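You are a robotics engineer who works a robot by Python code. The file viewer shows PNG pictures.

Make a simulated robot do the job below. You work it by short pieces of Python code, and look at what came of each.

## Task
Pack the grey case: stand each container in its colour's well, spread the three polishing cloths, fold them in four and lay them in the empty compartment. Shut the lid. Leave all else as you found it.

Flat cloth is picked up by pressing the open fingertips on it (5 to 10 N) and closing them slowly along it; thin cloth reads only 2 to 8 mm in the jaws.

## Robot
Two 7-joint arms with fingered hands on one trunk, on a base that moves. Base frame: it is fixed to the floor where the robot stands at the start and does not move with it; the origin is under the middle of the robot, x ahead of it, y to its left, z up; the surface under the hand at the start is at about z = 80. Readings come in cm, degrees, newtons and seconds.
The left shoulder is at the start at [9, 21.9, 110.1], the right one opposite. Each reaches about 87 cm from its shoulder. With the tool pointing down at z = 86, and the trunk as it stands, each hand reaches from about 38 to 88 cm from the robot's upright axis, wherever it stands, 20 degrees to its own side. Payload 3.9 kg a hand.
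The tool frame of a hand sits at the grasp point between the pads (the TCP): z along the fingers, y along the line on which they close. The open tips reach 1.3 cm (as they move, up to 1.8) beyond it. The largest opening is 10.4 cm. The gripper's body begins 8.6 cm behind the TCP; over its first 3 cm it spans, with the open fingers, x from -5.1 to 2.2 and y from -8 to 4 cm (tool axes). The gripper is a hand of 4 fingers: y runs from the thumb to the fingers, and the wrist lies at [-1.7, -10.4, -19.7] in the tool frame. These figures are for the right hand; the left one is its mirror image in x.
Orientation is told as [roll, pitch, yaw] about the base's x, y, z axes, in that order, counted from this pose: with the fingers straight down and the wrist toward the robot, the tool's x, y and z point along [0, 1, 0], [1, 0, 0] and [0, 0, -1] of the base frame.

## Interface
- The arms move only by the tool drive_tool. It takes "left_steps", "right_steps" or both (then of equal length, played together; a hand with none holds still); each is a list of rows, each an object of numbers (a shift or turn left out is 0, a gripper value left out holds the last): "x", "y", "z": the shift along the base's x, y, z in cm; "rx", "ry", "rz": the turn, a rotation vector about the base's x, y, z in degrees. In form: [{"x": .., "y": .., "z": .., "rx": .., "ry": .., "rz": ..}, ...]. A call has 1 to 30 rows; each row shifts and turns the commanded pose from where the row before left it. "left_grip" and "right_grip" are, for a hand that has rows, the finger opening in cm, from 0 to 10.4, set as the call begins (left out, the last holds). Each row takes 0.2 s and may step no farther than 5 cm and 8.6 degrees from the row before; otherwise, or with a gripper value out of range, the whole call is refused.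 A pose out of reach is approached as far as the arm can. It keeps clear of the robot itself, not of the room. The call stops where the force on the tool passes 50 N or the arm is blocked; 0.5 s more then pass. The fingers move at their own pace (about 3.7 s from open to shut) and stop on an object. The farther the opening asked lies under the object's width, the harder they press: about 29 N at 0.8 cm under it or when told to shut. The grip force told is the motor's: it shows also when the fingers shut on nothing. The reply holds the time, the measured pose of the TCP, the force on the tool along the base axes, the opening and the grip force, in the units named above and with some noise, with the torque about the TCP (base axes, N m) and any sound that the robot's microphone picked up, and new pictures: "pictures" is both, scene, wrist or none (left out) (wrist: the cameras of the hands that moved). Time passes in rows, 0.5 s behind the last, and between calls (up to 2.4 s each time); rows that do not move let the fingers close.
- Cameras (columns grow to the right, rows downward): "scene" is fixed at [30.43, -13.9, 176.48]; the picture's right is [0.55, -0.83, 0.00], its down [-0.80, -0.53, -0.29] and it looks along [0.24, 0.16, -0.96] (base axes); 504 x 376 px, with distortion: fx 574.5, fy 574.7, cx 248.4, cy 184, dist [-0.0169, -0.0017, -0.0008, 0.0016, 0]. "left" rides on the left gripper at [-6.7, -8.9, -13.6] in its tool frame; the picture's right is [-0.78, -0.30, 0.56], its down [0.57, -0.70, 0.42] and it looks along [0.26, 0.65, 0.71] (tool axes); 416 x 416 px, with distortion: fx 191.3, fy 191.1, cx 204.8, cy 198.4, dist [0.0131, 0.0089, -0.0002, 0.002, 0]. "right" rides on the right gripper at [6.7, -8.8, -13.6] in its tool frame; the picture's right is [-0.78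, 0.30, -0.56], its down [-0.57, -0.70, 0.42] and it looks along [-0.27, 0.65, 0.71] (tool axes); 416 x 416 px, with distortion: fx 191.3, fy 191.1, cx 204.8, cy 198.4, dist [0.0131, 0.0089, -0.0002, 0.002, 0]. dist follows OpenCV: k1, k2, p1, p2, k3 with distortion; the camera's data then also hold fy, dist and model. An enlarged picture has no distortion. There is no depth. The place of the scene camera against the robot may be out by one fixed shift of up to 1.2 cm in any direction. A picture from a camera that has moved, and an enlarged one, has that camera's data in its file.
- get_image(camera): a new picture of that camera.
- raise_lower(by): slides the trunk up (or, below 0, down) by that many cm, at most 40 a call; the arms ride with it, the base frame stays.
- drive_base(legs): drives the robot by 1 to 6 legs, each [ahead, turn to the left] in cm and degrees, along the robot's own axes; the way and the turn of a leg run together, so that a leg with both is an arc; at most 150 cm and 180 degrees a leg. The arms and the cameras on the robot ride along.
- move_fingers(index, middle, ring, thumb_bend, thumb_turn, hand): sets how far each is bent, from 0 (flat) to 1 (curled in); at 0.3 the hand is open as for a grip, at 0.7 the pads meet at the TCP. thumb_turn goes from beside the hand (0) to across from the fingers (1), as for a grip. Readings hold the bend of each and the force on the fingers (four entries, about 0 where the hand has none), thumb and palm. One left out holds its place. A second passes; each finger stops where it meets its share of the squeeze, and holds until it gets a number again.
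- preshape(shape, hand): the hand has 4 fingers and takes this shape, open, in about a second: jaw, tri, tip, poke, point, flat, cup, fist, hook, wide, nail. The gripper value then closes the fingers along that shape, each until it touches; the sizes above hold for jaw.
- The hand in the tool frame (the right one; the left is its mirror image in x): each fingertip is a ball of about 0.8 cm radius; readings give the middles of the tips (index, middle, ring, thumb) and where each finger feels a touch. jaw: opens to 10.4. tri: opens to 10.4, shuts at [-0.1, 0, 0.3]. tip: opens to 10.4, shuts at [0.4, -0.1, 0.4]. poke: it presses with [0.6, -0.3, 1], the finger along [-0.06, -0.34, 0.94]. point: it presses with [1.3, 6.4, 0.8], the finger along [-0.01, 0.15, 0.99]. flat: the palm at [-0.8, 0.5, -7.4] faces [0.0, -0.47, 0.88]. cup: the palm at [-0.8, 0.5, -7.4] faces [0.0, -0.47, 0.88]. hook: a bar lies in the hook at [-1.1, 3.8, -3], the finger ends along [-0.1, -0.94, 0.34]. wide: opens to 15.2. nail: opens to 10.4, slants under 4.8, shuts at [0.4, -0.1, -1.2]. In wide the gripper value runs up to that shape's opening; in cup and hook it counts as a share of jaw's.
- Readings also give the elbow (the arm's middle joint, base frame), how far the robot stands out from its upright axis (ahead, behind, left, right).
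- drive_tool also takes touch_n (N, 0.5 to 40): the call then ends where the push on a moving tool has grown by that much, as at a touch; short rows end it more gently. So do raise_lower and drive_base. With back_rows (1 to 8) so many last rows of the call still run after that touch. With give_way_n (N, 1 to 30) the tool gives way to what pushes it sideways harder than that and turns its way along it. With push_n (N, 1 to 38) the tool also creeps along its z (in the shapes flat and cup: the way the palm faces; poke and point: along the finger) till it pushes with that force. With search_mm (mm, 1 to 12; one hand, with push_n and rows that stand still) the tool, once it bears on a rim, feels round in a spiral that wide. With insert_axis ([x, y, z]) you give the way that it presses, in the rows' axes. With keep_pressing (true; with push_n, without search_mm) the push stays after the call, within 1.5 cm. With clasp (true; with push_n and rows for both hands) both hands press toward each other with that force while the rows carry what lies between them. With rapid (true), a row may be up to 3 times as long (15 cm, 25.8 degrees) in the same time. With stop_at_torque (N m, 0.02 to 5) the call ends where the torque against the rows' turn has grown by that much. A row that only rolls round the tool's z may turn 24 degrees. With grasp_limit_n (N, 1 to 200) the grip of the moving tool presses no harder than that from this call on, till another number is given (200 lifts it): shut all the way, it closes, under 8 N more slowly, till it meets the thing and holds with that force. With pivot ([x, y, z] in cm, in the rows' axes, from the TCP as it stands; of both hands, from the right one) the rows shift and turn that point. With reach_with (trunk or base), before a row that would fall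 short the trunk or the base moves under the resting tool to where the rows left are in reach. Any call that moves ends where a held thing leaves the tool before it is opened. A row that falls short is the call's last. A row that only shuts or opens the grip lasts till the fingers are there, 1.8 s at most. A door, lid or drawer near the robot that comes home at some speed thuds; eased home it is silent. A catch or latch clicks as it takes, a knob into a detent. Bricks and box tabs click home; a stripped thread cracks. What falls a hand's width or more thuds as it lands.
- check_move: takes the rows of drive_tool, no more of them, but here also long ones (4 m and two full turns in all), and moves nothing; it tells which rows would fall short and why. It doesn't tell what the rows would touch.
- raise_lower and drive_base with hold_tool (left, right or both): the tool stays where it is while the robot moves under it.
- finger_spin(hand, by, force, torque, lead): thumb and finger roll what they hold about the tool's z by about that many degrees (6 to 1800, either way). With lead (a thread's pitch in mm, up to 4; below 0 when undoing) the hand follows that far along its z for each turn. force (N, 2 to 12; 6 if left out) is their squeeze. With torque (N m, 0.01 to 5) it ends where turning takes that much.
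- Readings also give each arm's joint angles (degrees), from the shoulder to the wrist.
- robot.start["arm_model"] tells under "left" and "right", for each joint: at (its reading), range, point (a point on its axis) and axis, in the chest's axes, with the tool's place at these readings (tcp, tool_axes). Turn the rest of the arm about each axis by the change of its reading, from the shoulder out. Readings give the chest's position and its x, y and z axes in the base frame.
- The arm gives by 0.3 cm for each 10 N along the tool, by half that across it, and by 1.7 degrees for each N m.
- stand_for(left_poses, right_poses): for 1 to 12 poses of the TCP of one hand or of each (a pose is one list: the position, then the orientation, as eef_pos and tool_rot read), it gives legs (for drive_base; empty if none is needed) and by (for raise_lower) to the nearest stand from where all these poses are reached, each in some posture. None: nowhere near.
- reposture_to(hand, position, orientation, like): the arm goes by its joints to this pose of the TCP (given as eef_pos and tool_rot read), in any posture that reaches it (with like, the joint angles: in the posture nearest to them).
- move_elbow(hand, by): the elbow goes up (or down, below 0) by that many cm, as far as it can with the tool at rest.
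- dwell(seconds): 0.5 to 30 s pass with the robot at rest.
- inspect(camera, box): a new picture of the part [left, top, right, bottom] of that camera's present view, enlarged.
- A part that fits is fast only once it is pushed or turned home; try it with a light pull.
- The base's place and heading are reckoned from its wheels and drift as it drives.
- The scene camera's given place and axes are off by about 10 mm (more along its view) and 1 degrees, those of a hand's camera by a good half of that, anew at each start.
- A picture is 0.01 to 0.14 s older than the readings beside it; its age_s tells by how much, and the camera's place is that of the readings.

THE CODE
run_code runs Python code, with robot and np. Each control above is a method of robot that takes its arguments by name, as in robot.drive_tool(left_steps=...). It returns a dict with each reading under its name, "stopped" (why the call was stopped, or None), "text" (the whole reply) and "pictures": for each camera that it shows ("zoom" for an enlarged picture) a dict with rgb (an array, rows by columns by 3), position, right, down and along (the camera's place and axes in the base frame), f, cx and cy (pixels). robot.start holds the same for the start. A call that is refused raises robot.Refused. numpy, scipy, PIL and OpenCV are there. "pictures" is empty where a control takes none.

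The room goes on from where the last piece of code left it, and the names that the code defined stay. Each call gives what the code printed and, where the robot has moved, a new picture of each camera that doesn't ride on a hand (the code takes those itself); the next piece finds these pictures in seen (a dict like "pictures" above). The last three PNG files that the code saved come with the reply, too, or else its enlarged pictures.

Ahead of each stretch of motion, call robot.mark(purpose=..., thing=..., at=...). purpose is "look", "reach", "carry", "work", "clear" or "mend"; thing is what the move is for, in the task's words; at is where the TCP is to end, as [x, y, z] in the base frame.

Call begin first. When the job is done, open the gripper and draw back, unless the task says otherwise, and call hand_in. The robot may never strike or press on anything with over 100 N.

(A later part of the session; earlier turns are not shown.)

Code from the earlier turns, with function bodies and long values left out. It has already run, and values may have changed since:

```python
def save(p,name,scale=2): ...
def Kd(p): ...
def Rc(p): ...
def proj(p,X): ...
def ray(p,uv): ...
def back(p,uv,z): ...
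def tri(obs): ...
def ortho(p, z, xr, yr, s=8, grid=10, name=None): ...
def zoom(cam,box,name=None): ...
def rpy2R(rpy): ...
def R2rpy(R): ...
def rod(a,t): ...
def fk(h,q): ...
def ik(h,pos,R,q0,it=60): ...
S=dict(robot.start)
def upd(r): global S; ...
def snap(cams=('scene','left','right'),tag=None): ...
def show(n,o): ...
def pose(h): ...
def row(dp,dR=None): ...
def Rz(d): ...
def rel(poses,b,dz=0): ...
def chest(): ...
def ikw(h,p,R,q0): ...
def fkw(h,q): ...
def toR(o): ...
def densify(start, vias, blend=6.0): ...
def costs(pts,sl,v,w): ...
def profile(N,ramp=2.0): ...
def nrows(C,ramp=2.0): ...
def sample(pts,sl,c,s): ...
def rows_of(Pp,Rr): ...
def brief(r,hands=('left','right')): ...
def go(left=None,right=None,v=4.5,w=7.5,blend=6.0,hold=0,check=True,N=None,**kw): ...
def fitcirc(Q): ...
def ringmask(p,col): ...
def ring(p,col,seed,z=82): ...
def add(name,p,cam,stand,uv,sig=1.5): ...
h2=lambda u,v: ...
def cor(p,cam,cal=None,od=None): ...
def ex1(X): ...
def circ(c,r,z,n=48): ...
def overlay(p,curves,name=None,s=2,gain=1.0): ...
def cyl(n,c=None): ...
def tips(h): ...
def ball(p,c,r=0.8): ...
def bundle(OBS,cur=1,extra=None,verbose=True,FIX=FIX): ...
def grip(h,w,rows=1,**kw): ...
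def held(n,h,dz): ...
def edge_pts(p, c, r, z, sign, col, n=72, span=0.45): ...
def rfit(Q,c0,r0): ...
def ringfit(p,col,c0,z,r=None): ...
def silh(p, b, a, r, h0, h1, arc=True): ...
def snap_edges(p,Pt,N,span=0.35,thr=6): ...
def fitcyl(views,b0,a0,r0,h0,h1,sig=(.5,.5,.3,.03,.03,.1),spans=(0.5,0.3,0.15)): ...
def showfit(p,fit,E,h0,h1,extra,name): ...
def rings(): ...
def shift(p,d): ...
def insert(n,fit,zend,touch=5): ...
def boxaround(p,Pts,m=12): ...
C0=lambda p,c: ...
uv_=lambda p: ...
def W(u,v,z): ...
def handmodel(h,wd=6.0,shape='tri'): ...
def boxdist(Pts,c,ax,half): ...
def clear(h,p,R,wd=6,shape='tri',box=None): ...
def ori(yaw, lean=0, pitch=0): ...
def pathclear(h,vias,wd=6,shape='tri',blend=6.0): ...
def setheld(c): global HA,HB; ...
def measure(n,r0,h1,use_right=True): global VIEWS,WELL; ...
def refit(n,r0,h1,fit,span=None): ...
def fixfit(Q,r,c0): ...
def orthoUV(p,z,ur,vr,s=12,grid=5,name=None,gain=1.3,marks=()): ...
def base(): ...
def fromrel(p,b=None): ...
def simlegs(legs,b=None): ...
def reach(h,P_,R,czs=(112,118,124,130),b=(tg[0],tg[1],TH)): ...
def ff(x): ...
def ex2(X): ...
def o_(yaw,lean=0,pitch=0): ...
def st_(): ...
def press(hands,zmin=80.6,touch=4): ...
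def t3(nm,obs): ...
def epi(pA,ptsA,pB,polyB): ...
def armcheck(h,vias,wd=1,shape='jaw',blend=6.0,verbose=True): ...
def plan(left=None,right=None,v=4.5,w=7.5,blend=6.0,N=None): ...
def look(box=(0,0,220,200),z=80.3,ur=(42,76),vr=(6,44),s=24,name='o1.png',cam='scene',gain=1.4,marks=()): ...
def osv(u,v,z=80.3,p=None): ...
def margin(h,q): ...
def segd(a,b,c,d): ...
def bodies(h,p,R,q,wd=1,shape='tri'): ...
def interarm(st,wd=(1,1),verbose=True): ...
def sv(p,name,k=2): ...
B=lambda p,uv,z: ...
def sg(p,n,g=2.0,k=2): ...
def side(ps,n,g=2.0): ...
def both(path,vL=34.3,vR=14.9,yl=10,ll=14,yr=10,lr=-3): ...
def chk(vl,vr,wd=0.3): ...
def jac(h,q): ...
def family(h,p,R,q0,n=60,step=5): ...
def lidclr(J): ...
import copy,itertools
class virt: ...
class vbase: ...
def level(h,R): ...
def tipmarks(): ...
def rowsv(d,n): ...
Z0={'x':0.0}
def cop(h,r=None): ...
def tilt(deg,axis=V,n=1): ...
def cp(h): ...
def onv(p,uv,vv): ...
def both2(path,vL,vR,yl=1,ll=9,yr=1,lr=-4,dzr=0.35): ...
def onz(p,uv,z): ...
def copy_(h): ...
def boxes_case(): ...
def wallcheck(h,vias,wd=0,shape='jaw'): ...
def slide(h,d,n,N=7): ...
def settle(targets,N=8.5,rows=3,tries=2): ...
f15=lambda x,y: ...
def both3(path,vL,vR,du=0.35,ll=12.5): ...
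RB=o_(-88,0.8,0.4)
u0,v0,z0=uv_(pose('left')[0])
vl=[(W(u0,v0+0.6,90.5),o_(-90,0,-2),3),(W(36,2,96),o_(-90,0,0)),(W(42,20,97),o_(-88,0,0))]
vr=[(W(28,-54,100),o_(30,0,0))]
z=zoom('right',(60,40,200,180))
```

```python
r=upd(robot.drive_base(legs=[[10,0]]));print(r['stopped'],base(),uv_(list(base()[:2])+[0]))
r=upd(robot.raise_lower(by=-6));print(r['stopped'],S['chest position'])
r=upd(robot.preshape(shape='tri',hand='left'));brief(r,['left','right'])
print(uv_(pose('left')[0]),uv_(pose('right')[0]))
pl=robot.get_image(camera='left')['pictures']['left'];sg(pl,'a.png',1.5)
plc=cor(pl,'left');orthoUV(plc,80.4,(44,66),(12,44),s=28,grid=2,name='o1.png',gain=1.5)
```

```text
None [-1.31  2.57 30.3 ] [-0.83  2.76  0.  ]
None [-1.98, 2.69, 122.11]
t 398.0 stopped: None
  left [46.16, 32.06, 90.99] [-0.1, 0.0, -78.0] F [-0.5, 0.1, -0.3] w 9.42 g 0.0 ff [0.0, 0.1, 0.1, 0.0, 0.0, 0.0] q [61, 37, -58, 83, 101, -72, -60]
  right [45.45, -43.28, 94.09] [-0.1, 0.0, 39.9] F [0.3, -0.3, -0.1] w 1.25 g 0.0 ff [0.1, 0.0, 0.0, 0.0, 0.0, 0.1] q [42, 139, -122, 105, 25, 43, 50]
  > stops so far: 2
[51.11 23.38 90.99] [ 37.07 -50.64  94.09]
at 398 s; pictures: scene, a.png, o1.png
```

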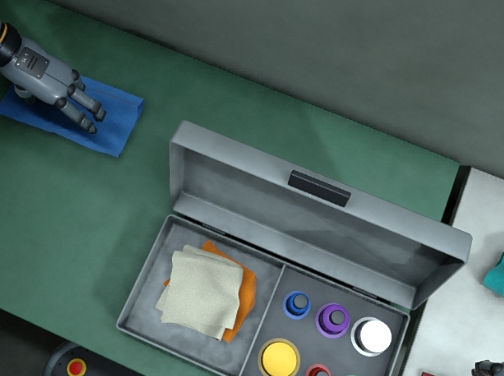

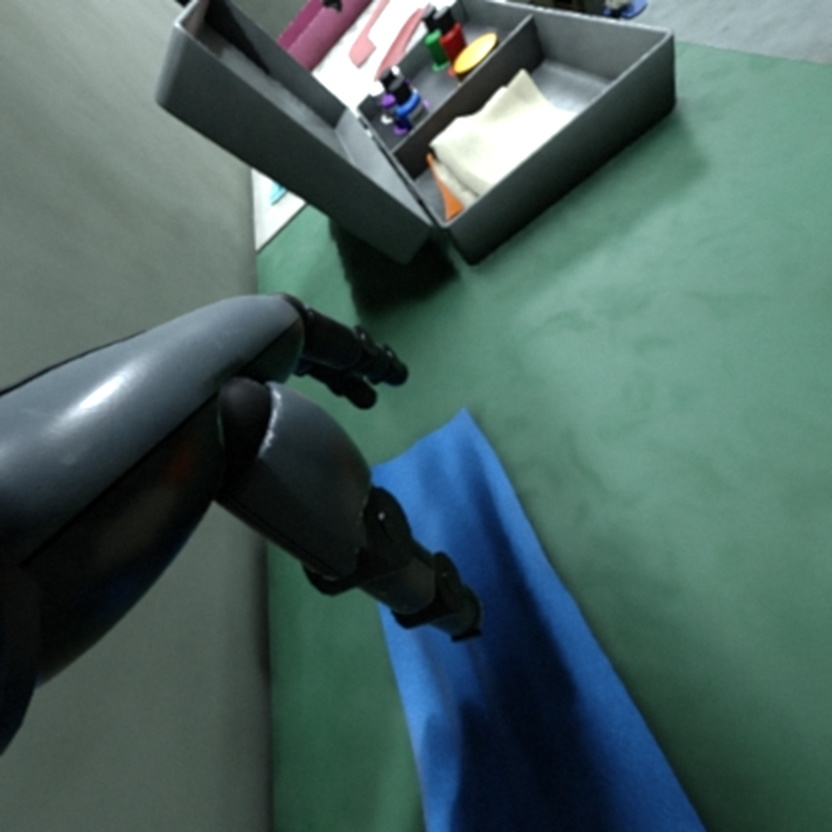

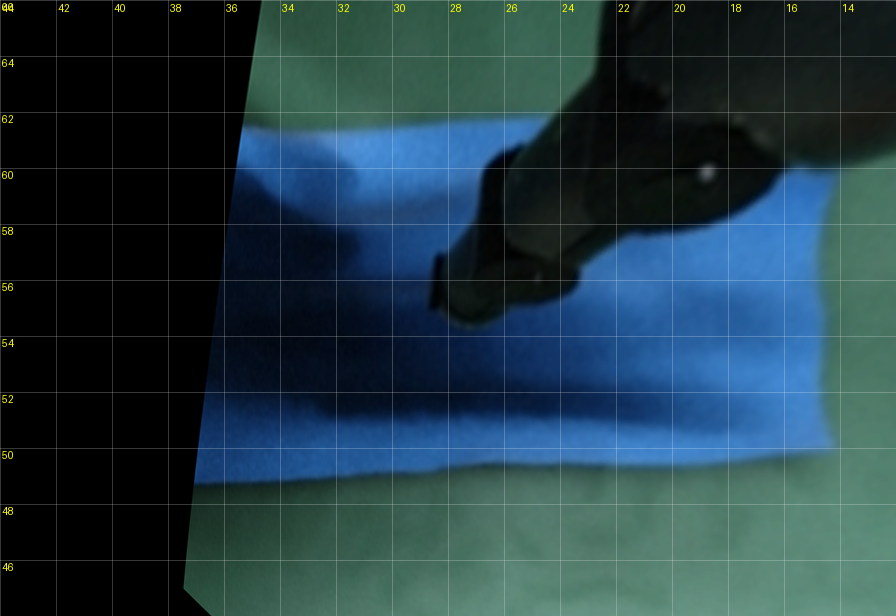

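```python
vl=[(W(55.2,26.9,86),RB,3),(W(55.4,27.1,83.0),RB)]
chk(vl,None,2.7)
r=go(left=vl,v=1.6,hold=3,left_grip=2.7)
pl=robot.get_image(camera='left')['pictures']['left'];sg(pl,'a.png',1.5)
plc=cor(pl,'left');orthoUV(plc,80.5,(44,66),(12,44),s=28,grid=2,name='o1.png',gain=1.5,marks=tipmarks() if False else ())
print([uv_(t).round(1).tolist() for t in tips('left')])
look(box=(0,10,220,220),ur=(44,66),vr=(12,44),s=28,name='b.png')
```

```text
left {'side_elbow': (6.1, [51.0, 23.0, 91.0]), 'table': (1.8, [55.0, 27.0, 83.0])} ikerr 0.03 q [63, 22, -58, 50, 102, -74, -80] elbow [ 23.  39. 112.]
rows 4 interarm 66.4
every row is in reach
t 402.6 stopped: None
  left [49.72, 36.41, 83.07] [-0.8, -0.4, -78.0] F [-0.8, -0.3, -0.6] w 2.62 g 0.0 ff [0.0, 0.1, 0.1, 0.1, 0.0, 0.1] q [62, 22, -57, 50, 101, -75, -80]
  > left joints allow a turn about the tool's z of: [10.0, -200.0]
  > stops so far: 2
[[54.5, 24.9, 82.7], [56.6, 25.0, 82.7], [58.4, 27.9, 88.4], [55.3, 29.3, 82.8]]
at 403 s; pictures: scene, a.png, o1.png, b.png
```

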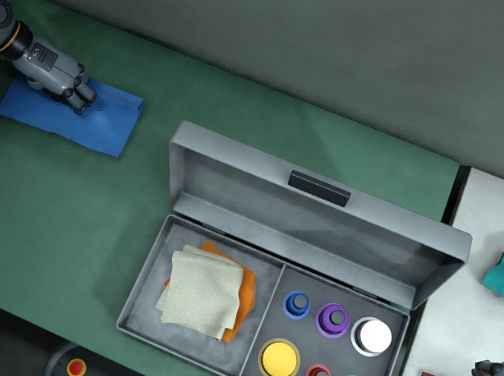

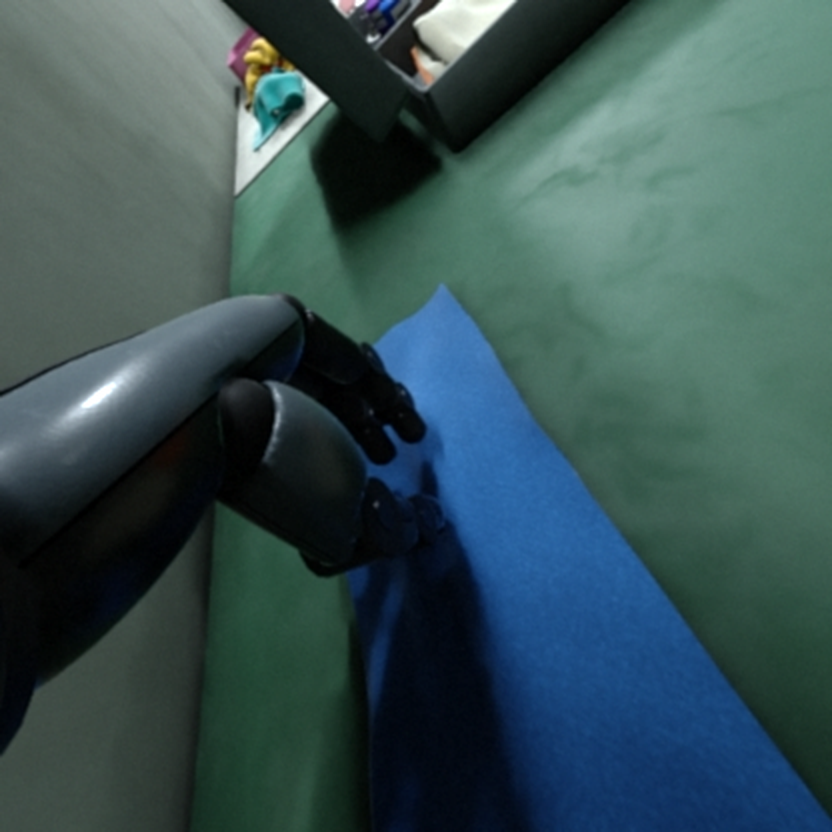

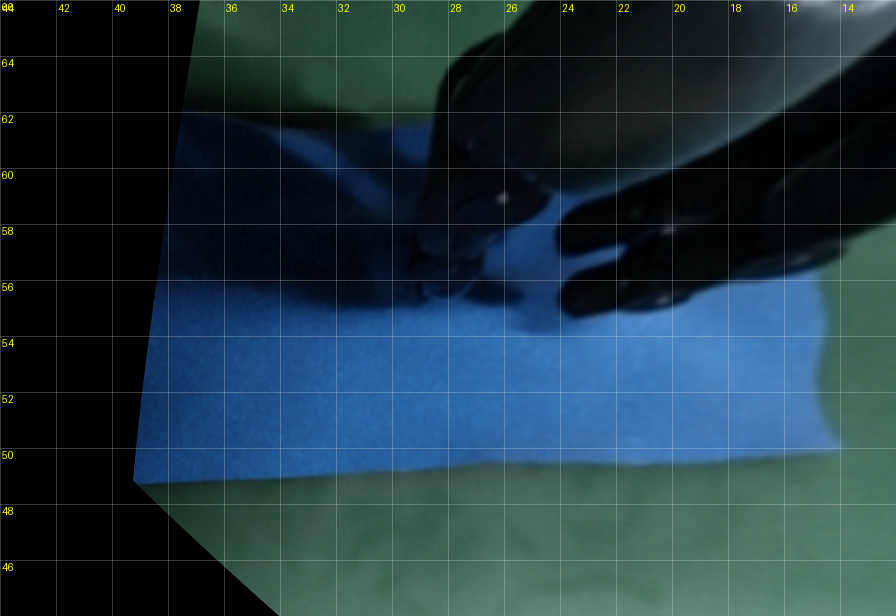

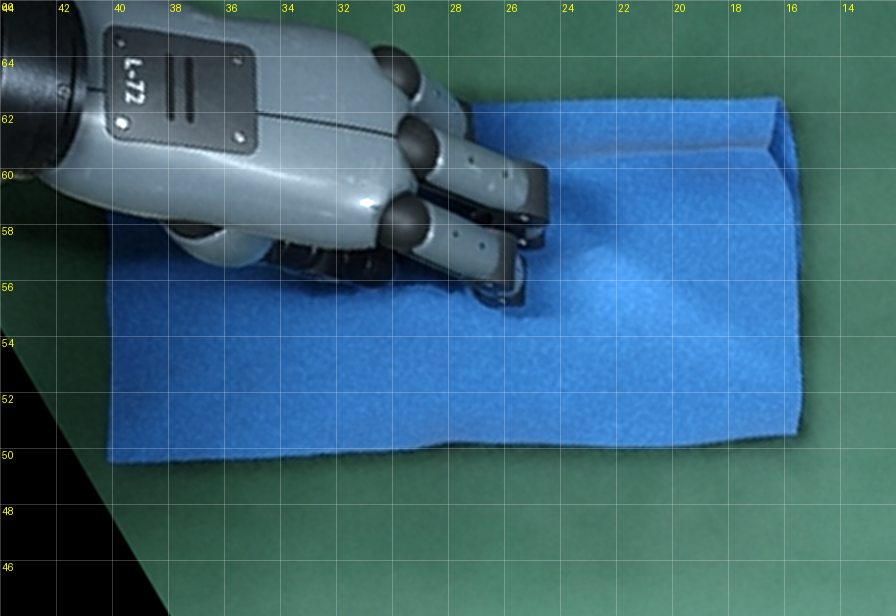

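```python
robot.mark(purpose='work',thing='blue cloth',at=W(55.5,27.3,81.6).round(1).tolist())
r=settle({'left':(W(55.5,27.3,82.1),RB)},N=9)
brief(r,['left'])
```

```text
stopped None
{'left': ([10.4, -0.0], -0.16, [-0.5, -0.4, -78.0], [55.55, 27.28, 81.46])}
t 404.1 stopped: None
  left [49.84, 36.69, 81.46] [-0.5, -0.4, -78.0] F [-1.5, 0.9, 10.4] w 2.55 g 0.0 ff [0.1, 0.0, 0.1, 0.0, 0.0, 0.1] q [63, 19, -56, 44, 101, -75, -84]
  > left joints allow a turn about the tool's z of: [0.0, -200.0]
  > stops so far: 2
at 404 s; pictures: scene
```

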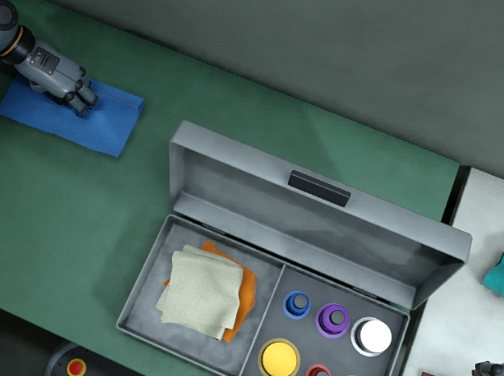

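```python
r=upd(robot.drive_tool(left_steps=[Z0]*6,left_grip=0,push_n=8.5));brief(r,['left'])
u0,v0,z0=uv_(pose('left')[0])
r=go(left=[(W(u0,v0,86),o_(-88,0,0))],v=1.2)
pl=robot.get_image(camera='left')['pictures']['left'];sg(pl,'a.png',1.6)
look(box=(0,10,220,220),ur=(44,66),vr=(12,44),s=28,name='b.png')
```

```text
t 406.9 stopped: None
  left [49.94, 36.51, 81.46] [-0.5, -0.6, -78.0] F [-1.0, -1.6, 8.8] w 0.0 g 29.3 ff [0.0, 0.1, 0.0, 0.1, 0.0, 0.0] q [63, 19, -56, 44, 101, -74, -84]
  > left joints allow a turn about the tool's z of: [0.0, -200.0]
  > stops so far: 2
t 408.5 stopped: None
  left [49.72, 36.73, 85.49] [-0.4, 0.3, -77.4] F [-0.5, -0.4, -0.8] w 0.0 g 29.2 ff [0.0, 0.1, 0.0, 0.1, 0.0, 0.0] q [62, 25, -56, 56, 100, -76, -76]
  > left joints allow a turn about the tool's z of: [20.0, -210.0]
  > stops so far: 2
at 409 s; pictures: scene, a.png, b.png
```

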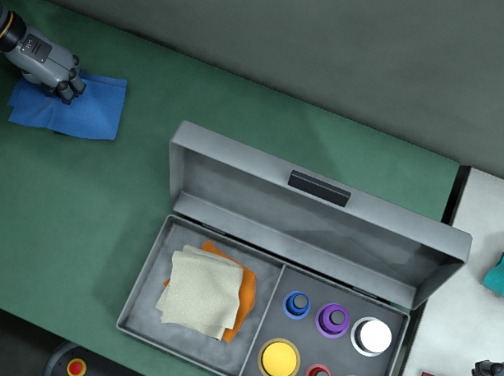

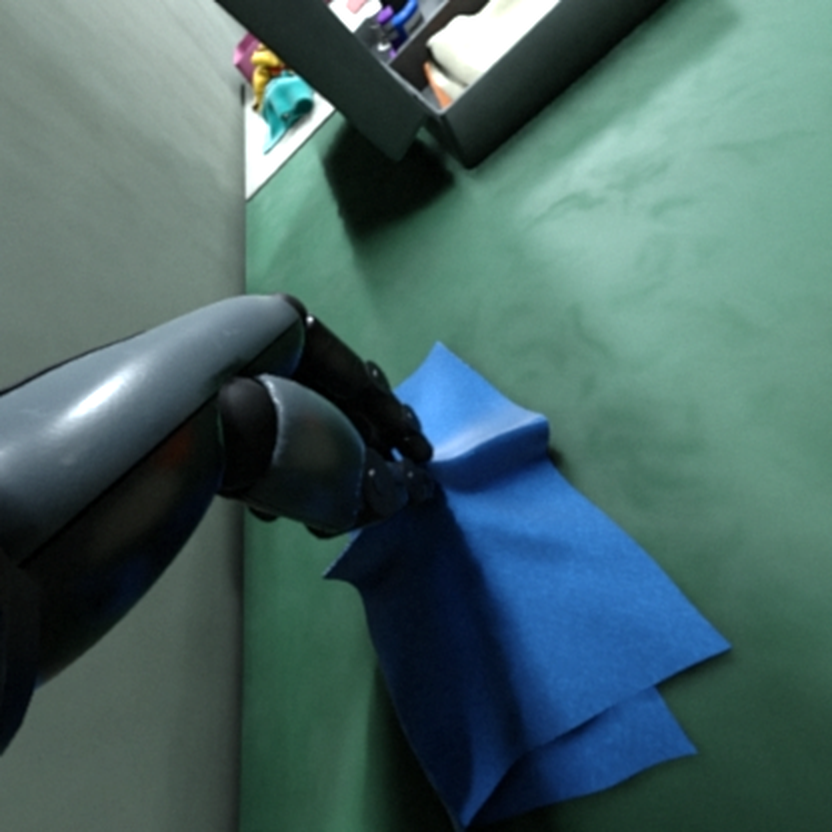

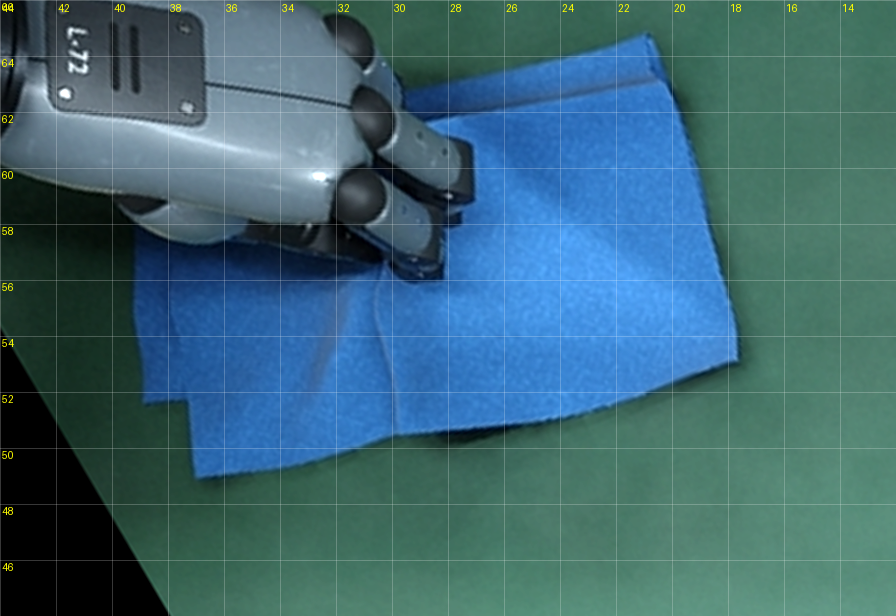

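```python
z=zoom('left',(190,160,330,300));sg(z,'a.png',2.2)
z=zoom('left',(150,240,400,416));sg(z,'b.png',2.2)
z=zoom('scene',(0,60,140,150));sg(z,'c.png',1.6)
```

```text
at 409 s; pictures: a.png, b.png, c.png
```

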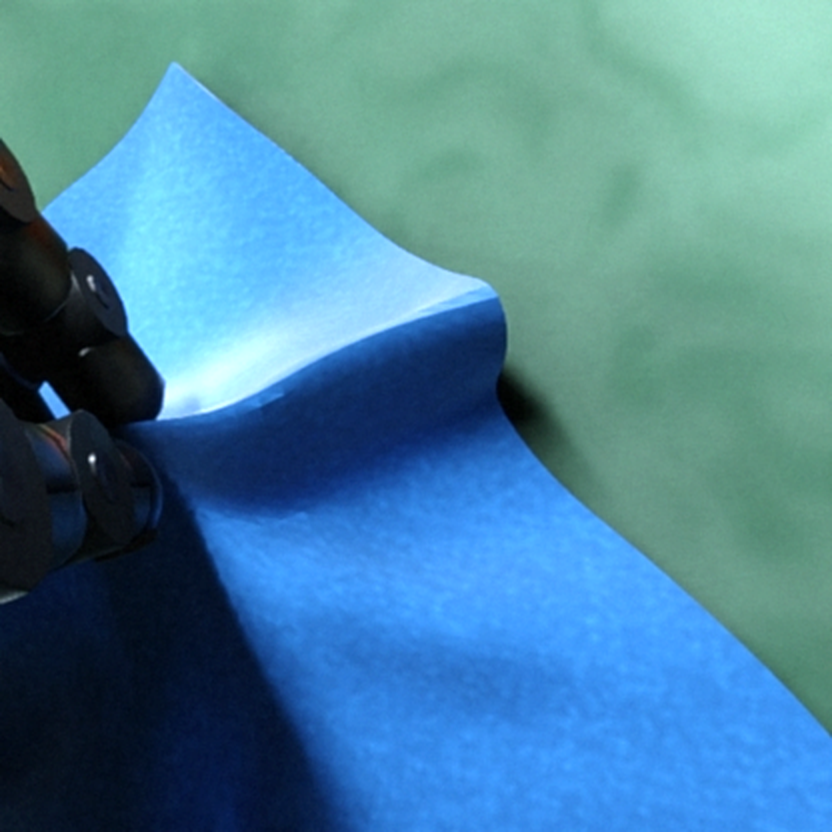

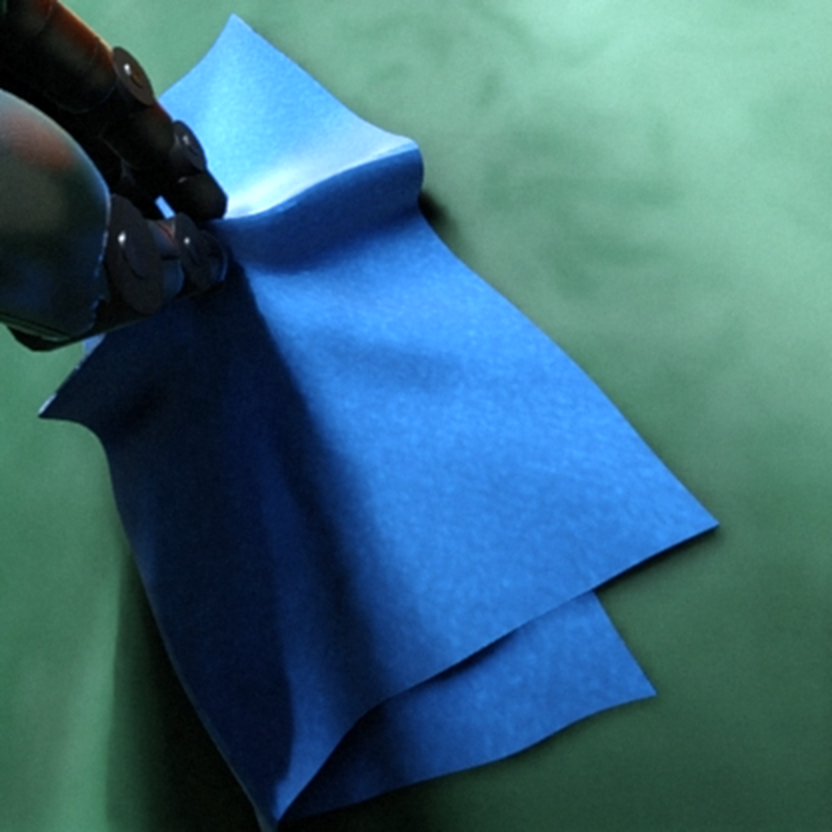

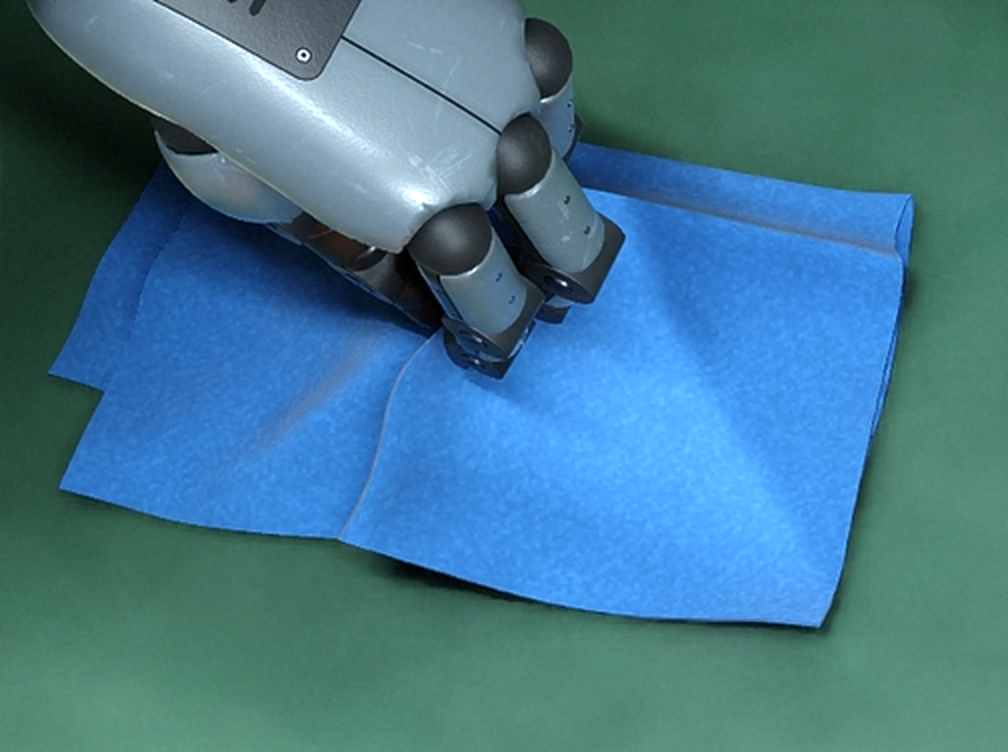

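```python
zc=cor(pl,'left')
print([onz(zc,(325/2,577/2),zz) for zz in (82,83,84,85,86)])
print('top',onz(zc,(731/2,648/2),80.6),'bot',onz(zc,(696/2,752/2),80.3))
r=go(left=[(W(u0,v0,88.2),o_(-88,0,0))],v=1.2,hold=1)
pl=robot.get_image(camera='left')['pictures']['left'];sg(pl,'a.png',2.0)
z=zoom('scene',(0,50,140,150));sg(z,'c.png',1.6)
```

```text
[[64.0, 28.3, 82.0], [63.1, 28.7, 83.0], [62.2, 29.2, 84.0], [61.3, 29.6, 85.0], [60.4, 30.0, 86.0]]
top [48.3, 36.4, 80.6] bot [51.0, 38.4, 80.3]
t 409.9 stopped: None
  left [50.07, 36.48, 88.28] [0.2, 0.0, -77.9] F [-0.7, -0.3, -0.4] w 0.0 g 29.0 ff [0.1, 0.1, 0.1, 0.1, 0.1, 0.0] q [63, 27, -54, 60, 100, -77, -74]
  > left joints allow a turn about the tool's z of: [20.0, -210.0]
  > stops so far: 2
at 410 s; pictures: scene, a.png, c.png
```

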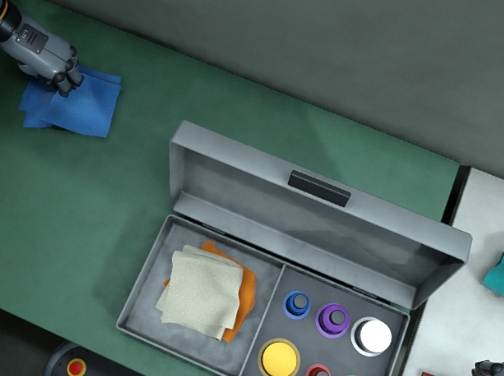

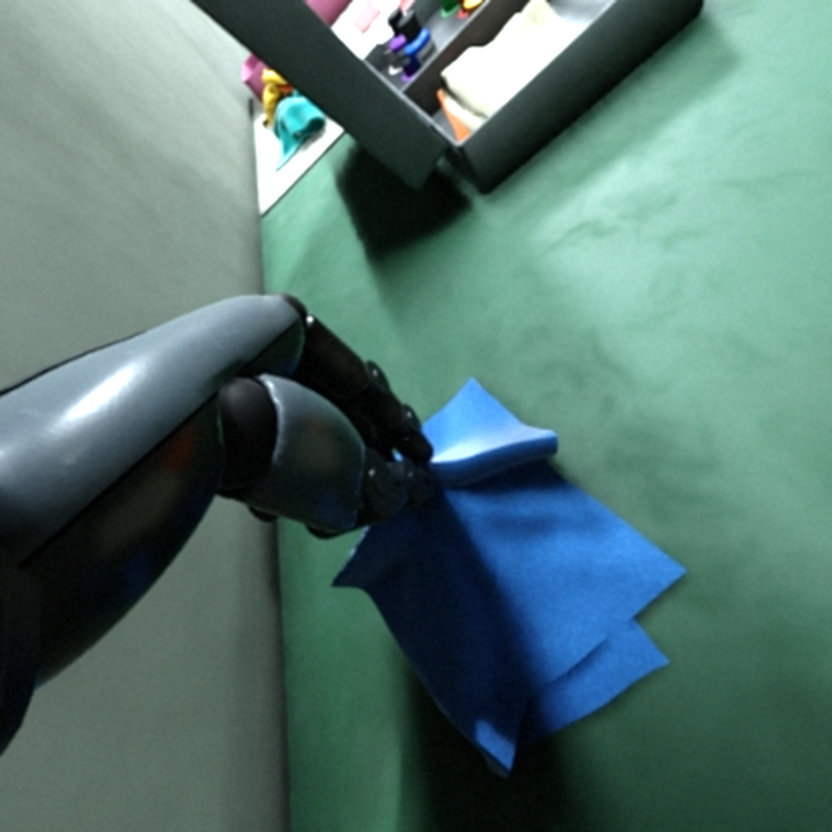

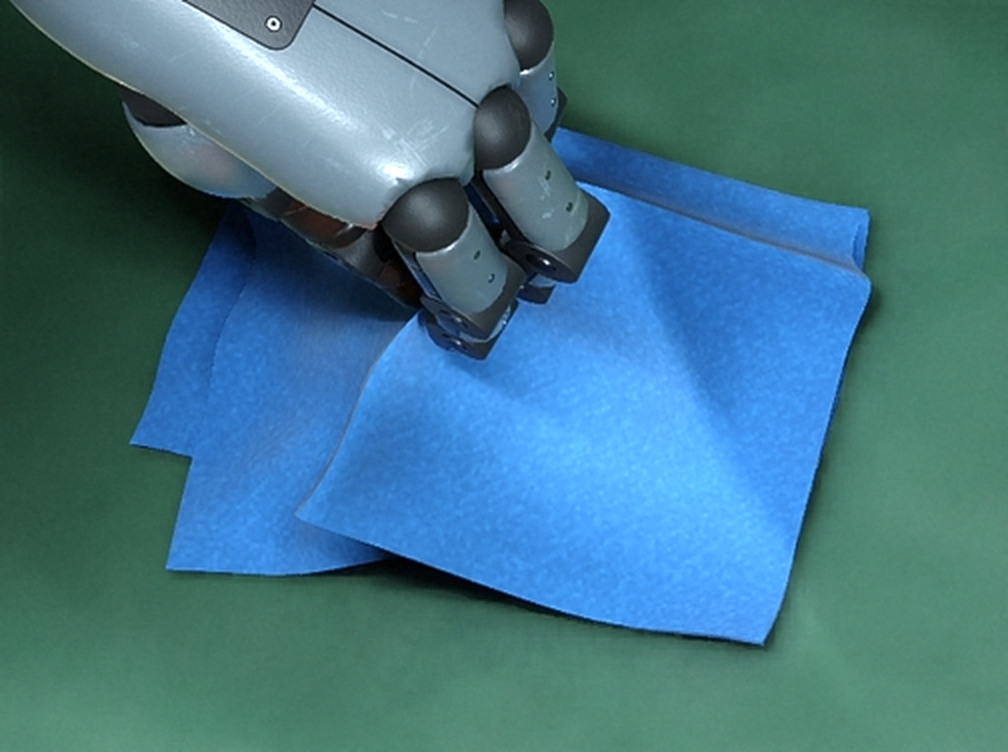

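```python
zc=cor(pl,'left')
print('top',onz(zc,(686/2,571/2),80.6),'bot',onz(zc,(669/2,662/2),80.3),'right top',onz(zc,(472/2,378/2),80.8))
```

```text
top [48.4, 33.5, 80.6] bot [51.0, 36.0, 80.3] right top [52.4, 18.6, 80.8]
at 410 s; pictures: none, as the robot has not moved
```

```python
robot.mark(purpose='carry',thing='blue cloth',at=W(33,-12.4,87).round(1).tolist())
vl=[(W(u0,v0,96.5),o_(-88,0,0),3),(W(37,15,98),o_(-90,0,0))]
chk(vl,None,0.3)
r=go(left=vl,v=2.2,hold=2)
pl=robot.get_image(camera='left')['pictures']['left'];sg(pl,'a.png',2.0)
z=zoom('scene',(0,130,150,280));sg(z,'b.png',1.5)
pr=robot.get_image(camera='right')['pictures']['right'];sg(pr,'c.png',1.6)
```

```text
left {'side_elbow': (1.6, [39.0, 16.0, 98.0]), 'table': (7.0, [56.0, 27.0, 88.0])} ikerr 0.02 q [55, 49, -53, 121, 96, -70, -36] elbow [ 14.  50. 114.]
rows 9 interarm 57.0
every row is in reach
t 413.3 stopped: None
  left [33.68, 21.38, 97.93] [-0.1, 0.0, -79.7] F [-0.4, -0.2, -0.7] w 0.0 g 28.9 ff [0.1, 0.0, 0.0, 0.0, 0.0, 0.1] q [55, 50, -54, 125, 95, -68, -33]
  > left joints allow a turn about the tool's z of: [170.0, -170.0]
  > stops so far: 2
at 414 s; pictures: scene, a.png, b.png, c.png
```

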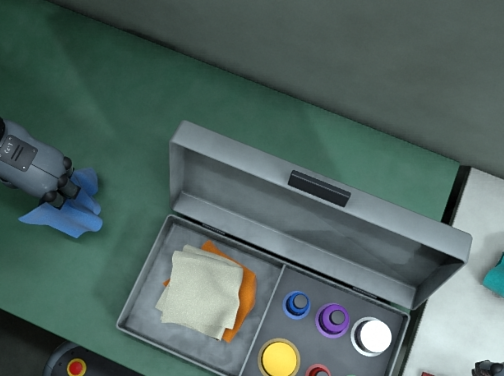

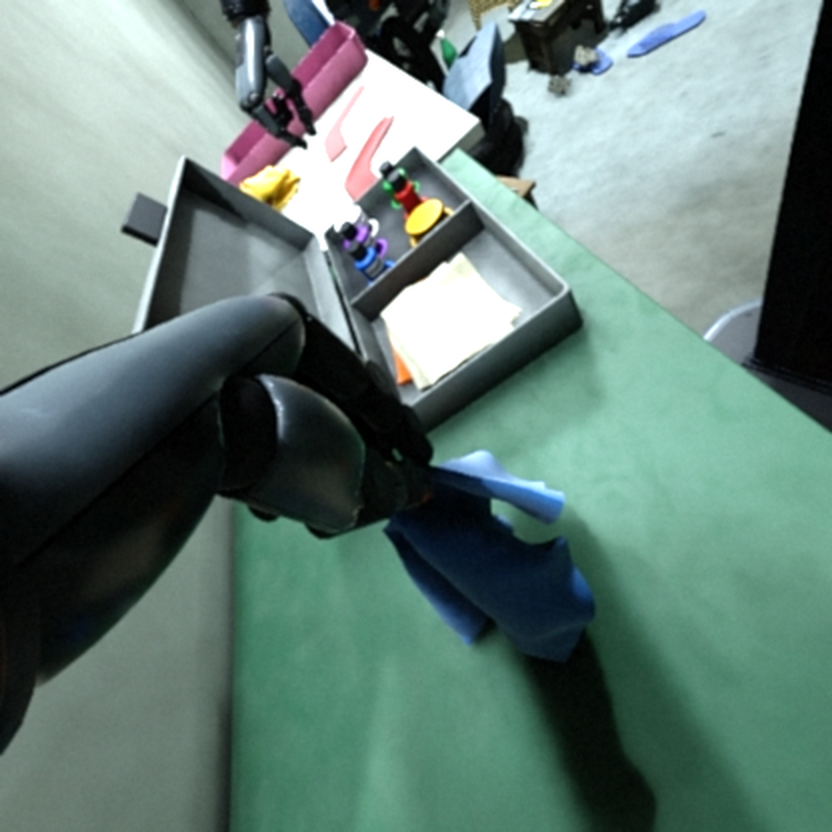

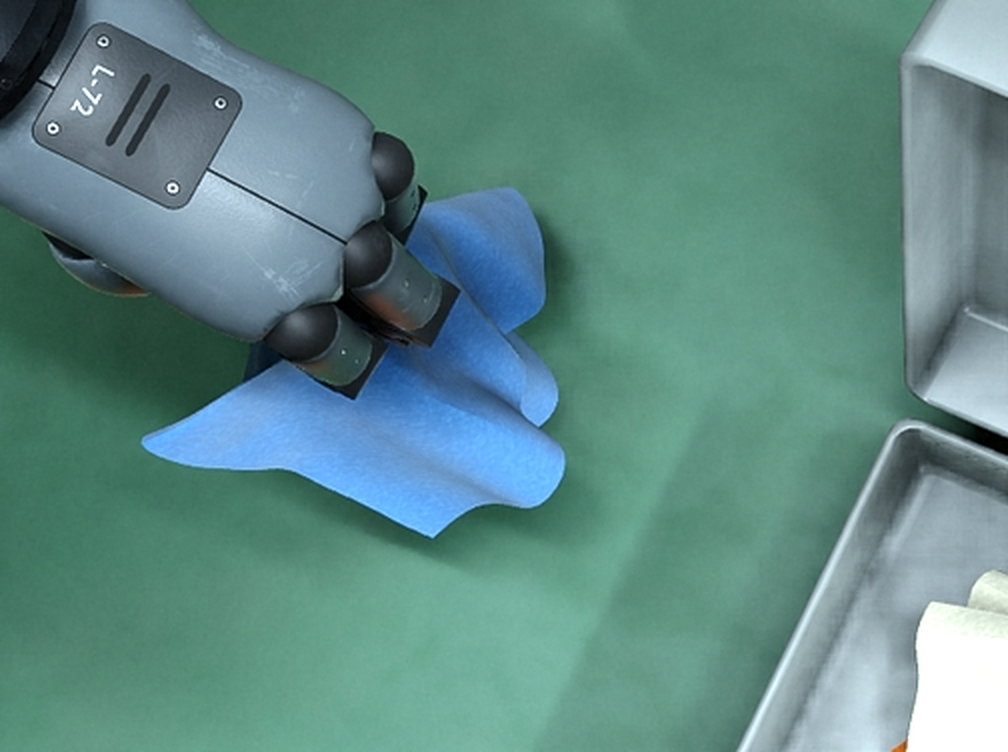

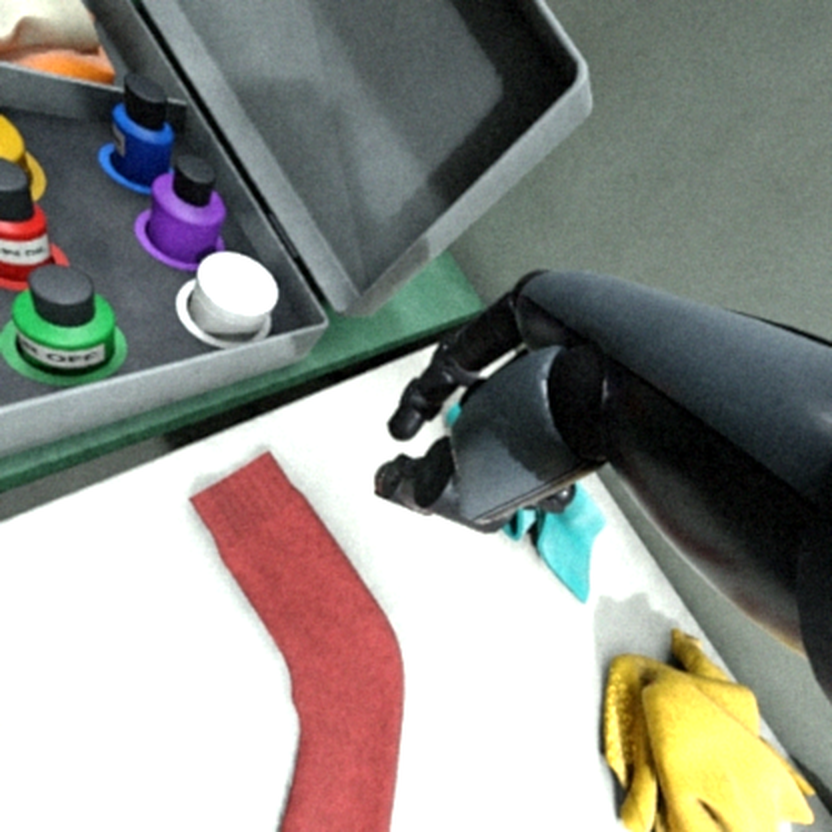

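```python
z=zoom('left',(170,205,320,355));sg(z,'a.png',3.0)
z=zoom('scene',(10,150,120,250));sg(z,'b.png',1.5)
zc=cor(pl,'left')
for nm,px in (('tipA',(565,661)),('tipB',(595,612)),('tipC',(472,643)),('D',(565,540)),('ridge',(563,495))):
    print(nm,[onz(zc,(px[0]/2,px[1]/2),zz) for zz in (80.3,84,88,92)])
```

```text
tipA [[39.1, 22.6, 80.3], [38.0, 22.7, 84.0], [36.8, 22.9, 88.0], [35.7, 23.1, 92.0]]
tipB [[35.7, 20.8, 80.3], [35.1, 21.2, 84.0], [34.3, 21.6, 88.0], [33.6, 22.0, 92.0]]
tipC [[45.0, 19.5, 80.3], [43.2, 20.0, 84.0], [41.3, 20.6, 88.0], [39.4, 21.2, 92.0]]
D [[35.0, 16.2, 80.3], [34.5, 17.1, 84.0], [33.8, 18.1, 88.0], [33.2, 19.1, 92.0]]
ridge [[33.4, 13.3, 80.3], [33.0, 14.6, 84.0], [32.6, 15.9, 88.0], [32.2, 17.3, 92.0]]
at 414 s; pictures: a.png, b.png
```

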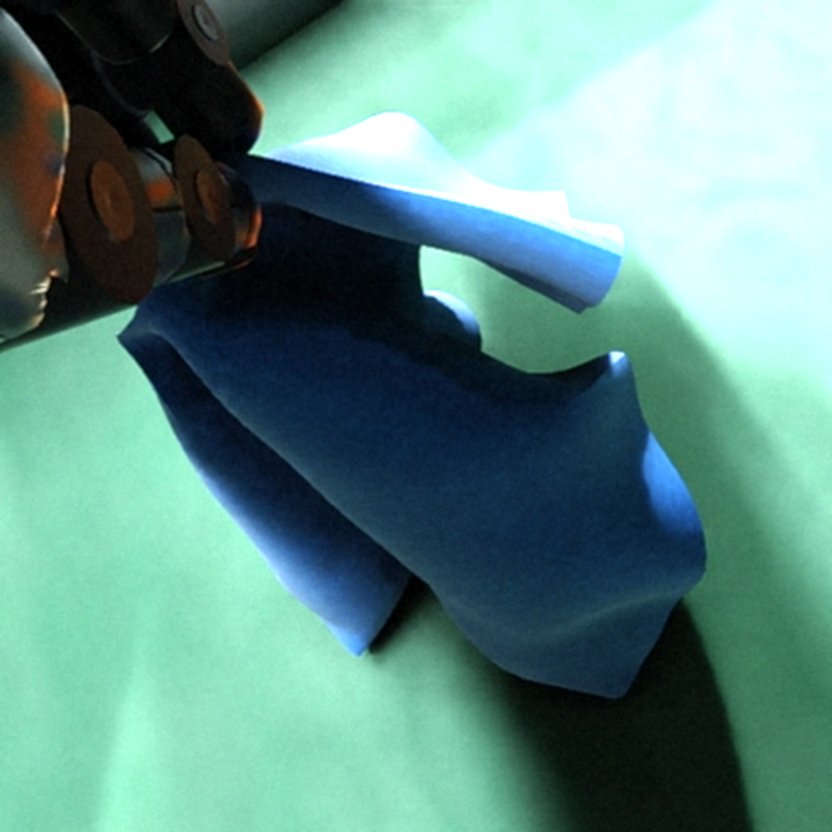

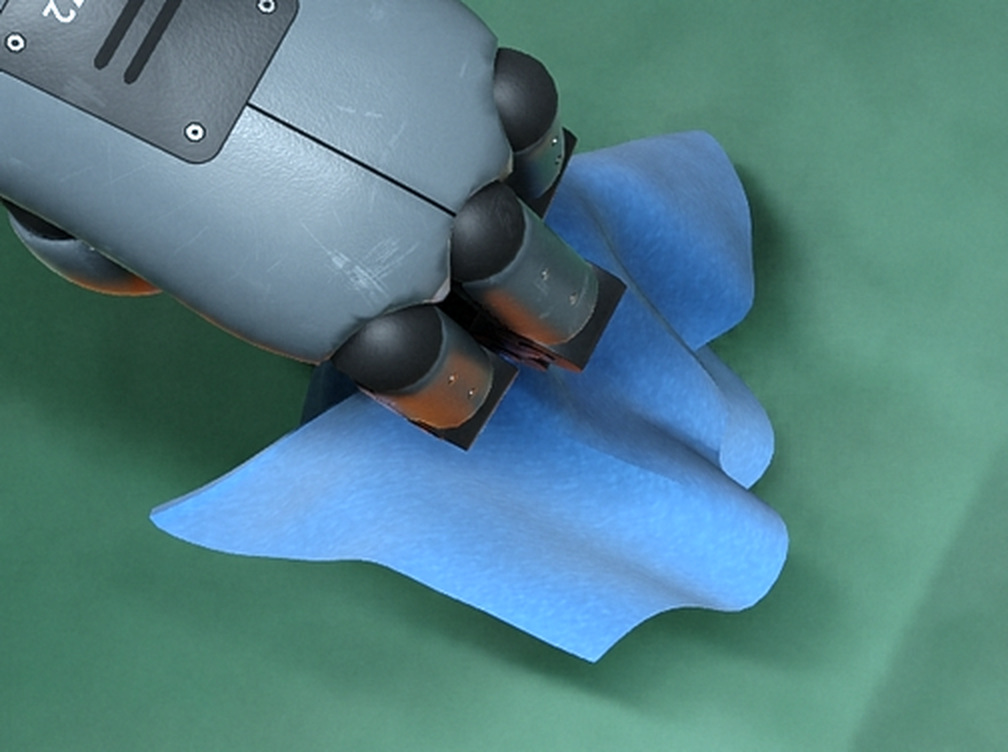

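```python
import linecache
ks=sorted([k for k in linecache.cache if k.startswith('code')],key=lambda s:int(s[4:]))
print(len(ks),ks[:3],ks[-3:])
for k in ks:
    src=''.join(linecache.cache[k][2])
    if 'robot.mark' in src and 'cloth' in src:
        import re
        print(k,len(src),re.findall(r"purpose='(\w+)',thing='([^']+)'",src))
```

```text
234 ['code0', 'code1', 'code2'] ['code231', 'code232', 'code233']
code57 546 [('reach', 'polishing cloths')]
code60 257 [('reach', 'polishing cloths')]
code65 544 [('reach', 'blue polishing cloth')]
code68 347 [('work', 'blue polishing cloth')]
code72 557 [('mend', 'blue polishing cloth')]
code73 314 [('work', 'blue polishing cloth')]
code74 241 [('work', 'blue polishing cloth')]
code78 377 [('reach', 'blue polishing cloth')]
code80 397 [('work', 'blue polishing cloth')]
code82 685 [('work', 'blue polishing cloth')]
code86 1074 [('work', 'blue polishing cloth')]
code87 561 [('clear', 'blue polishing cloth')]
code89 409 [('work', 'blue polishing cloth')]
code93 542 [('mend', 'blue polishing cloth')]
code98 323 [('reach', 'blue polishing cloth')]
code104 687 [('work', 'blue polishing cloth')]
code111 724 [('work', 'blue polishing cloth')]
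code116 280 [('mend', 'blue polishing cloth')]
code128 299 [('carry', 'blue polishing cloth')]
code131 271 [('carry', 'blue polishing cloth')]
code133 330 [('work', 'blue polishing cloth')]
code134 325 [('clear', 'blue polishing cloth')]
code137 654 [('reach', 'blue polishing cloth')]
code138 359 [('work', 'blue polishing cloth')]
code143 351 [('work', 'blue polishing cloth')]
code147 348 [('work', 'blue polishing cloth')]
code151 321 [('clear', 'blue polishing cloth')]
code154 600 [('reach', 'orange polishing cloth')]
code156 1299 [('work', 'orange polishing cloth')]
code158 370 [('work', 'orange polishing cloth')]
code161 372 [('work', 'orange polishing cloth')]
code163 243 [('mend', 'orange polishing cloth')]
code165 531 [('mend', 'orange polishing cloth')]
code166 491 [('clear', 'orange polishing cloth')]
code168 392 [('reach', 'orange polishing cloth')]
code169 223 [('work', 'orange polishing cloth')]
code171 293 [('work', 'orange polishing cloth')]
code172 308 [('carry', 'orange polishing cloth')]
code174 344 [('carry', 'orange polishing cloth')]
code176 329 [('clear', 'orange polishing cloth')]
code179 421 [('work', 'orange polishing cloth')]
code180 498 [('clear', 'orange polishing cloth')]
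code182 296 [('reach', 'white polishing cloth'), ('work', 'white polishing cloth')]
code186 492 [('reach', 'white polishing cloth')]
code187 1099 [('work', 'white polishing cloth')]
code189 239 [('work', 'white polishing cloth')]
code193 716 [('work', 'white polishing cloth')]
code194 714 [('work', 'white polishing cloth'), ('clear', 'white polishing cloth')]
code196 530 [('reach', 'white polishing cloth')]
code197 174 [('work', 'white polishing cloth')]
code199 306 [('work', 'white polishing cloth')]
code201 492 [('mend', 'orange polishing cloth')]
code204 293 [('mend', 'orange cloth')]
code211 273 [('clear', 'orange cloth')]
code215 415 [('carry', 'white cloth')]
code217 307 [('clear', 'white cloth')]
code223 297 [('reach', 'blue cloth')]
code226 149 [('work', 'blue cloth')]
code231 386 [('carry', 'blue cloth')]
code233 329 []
at 414 s; pictures: none, as the robot has not moved
```

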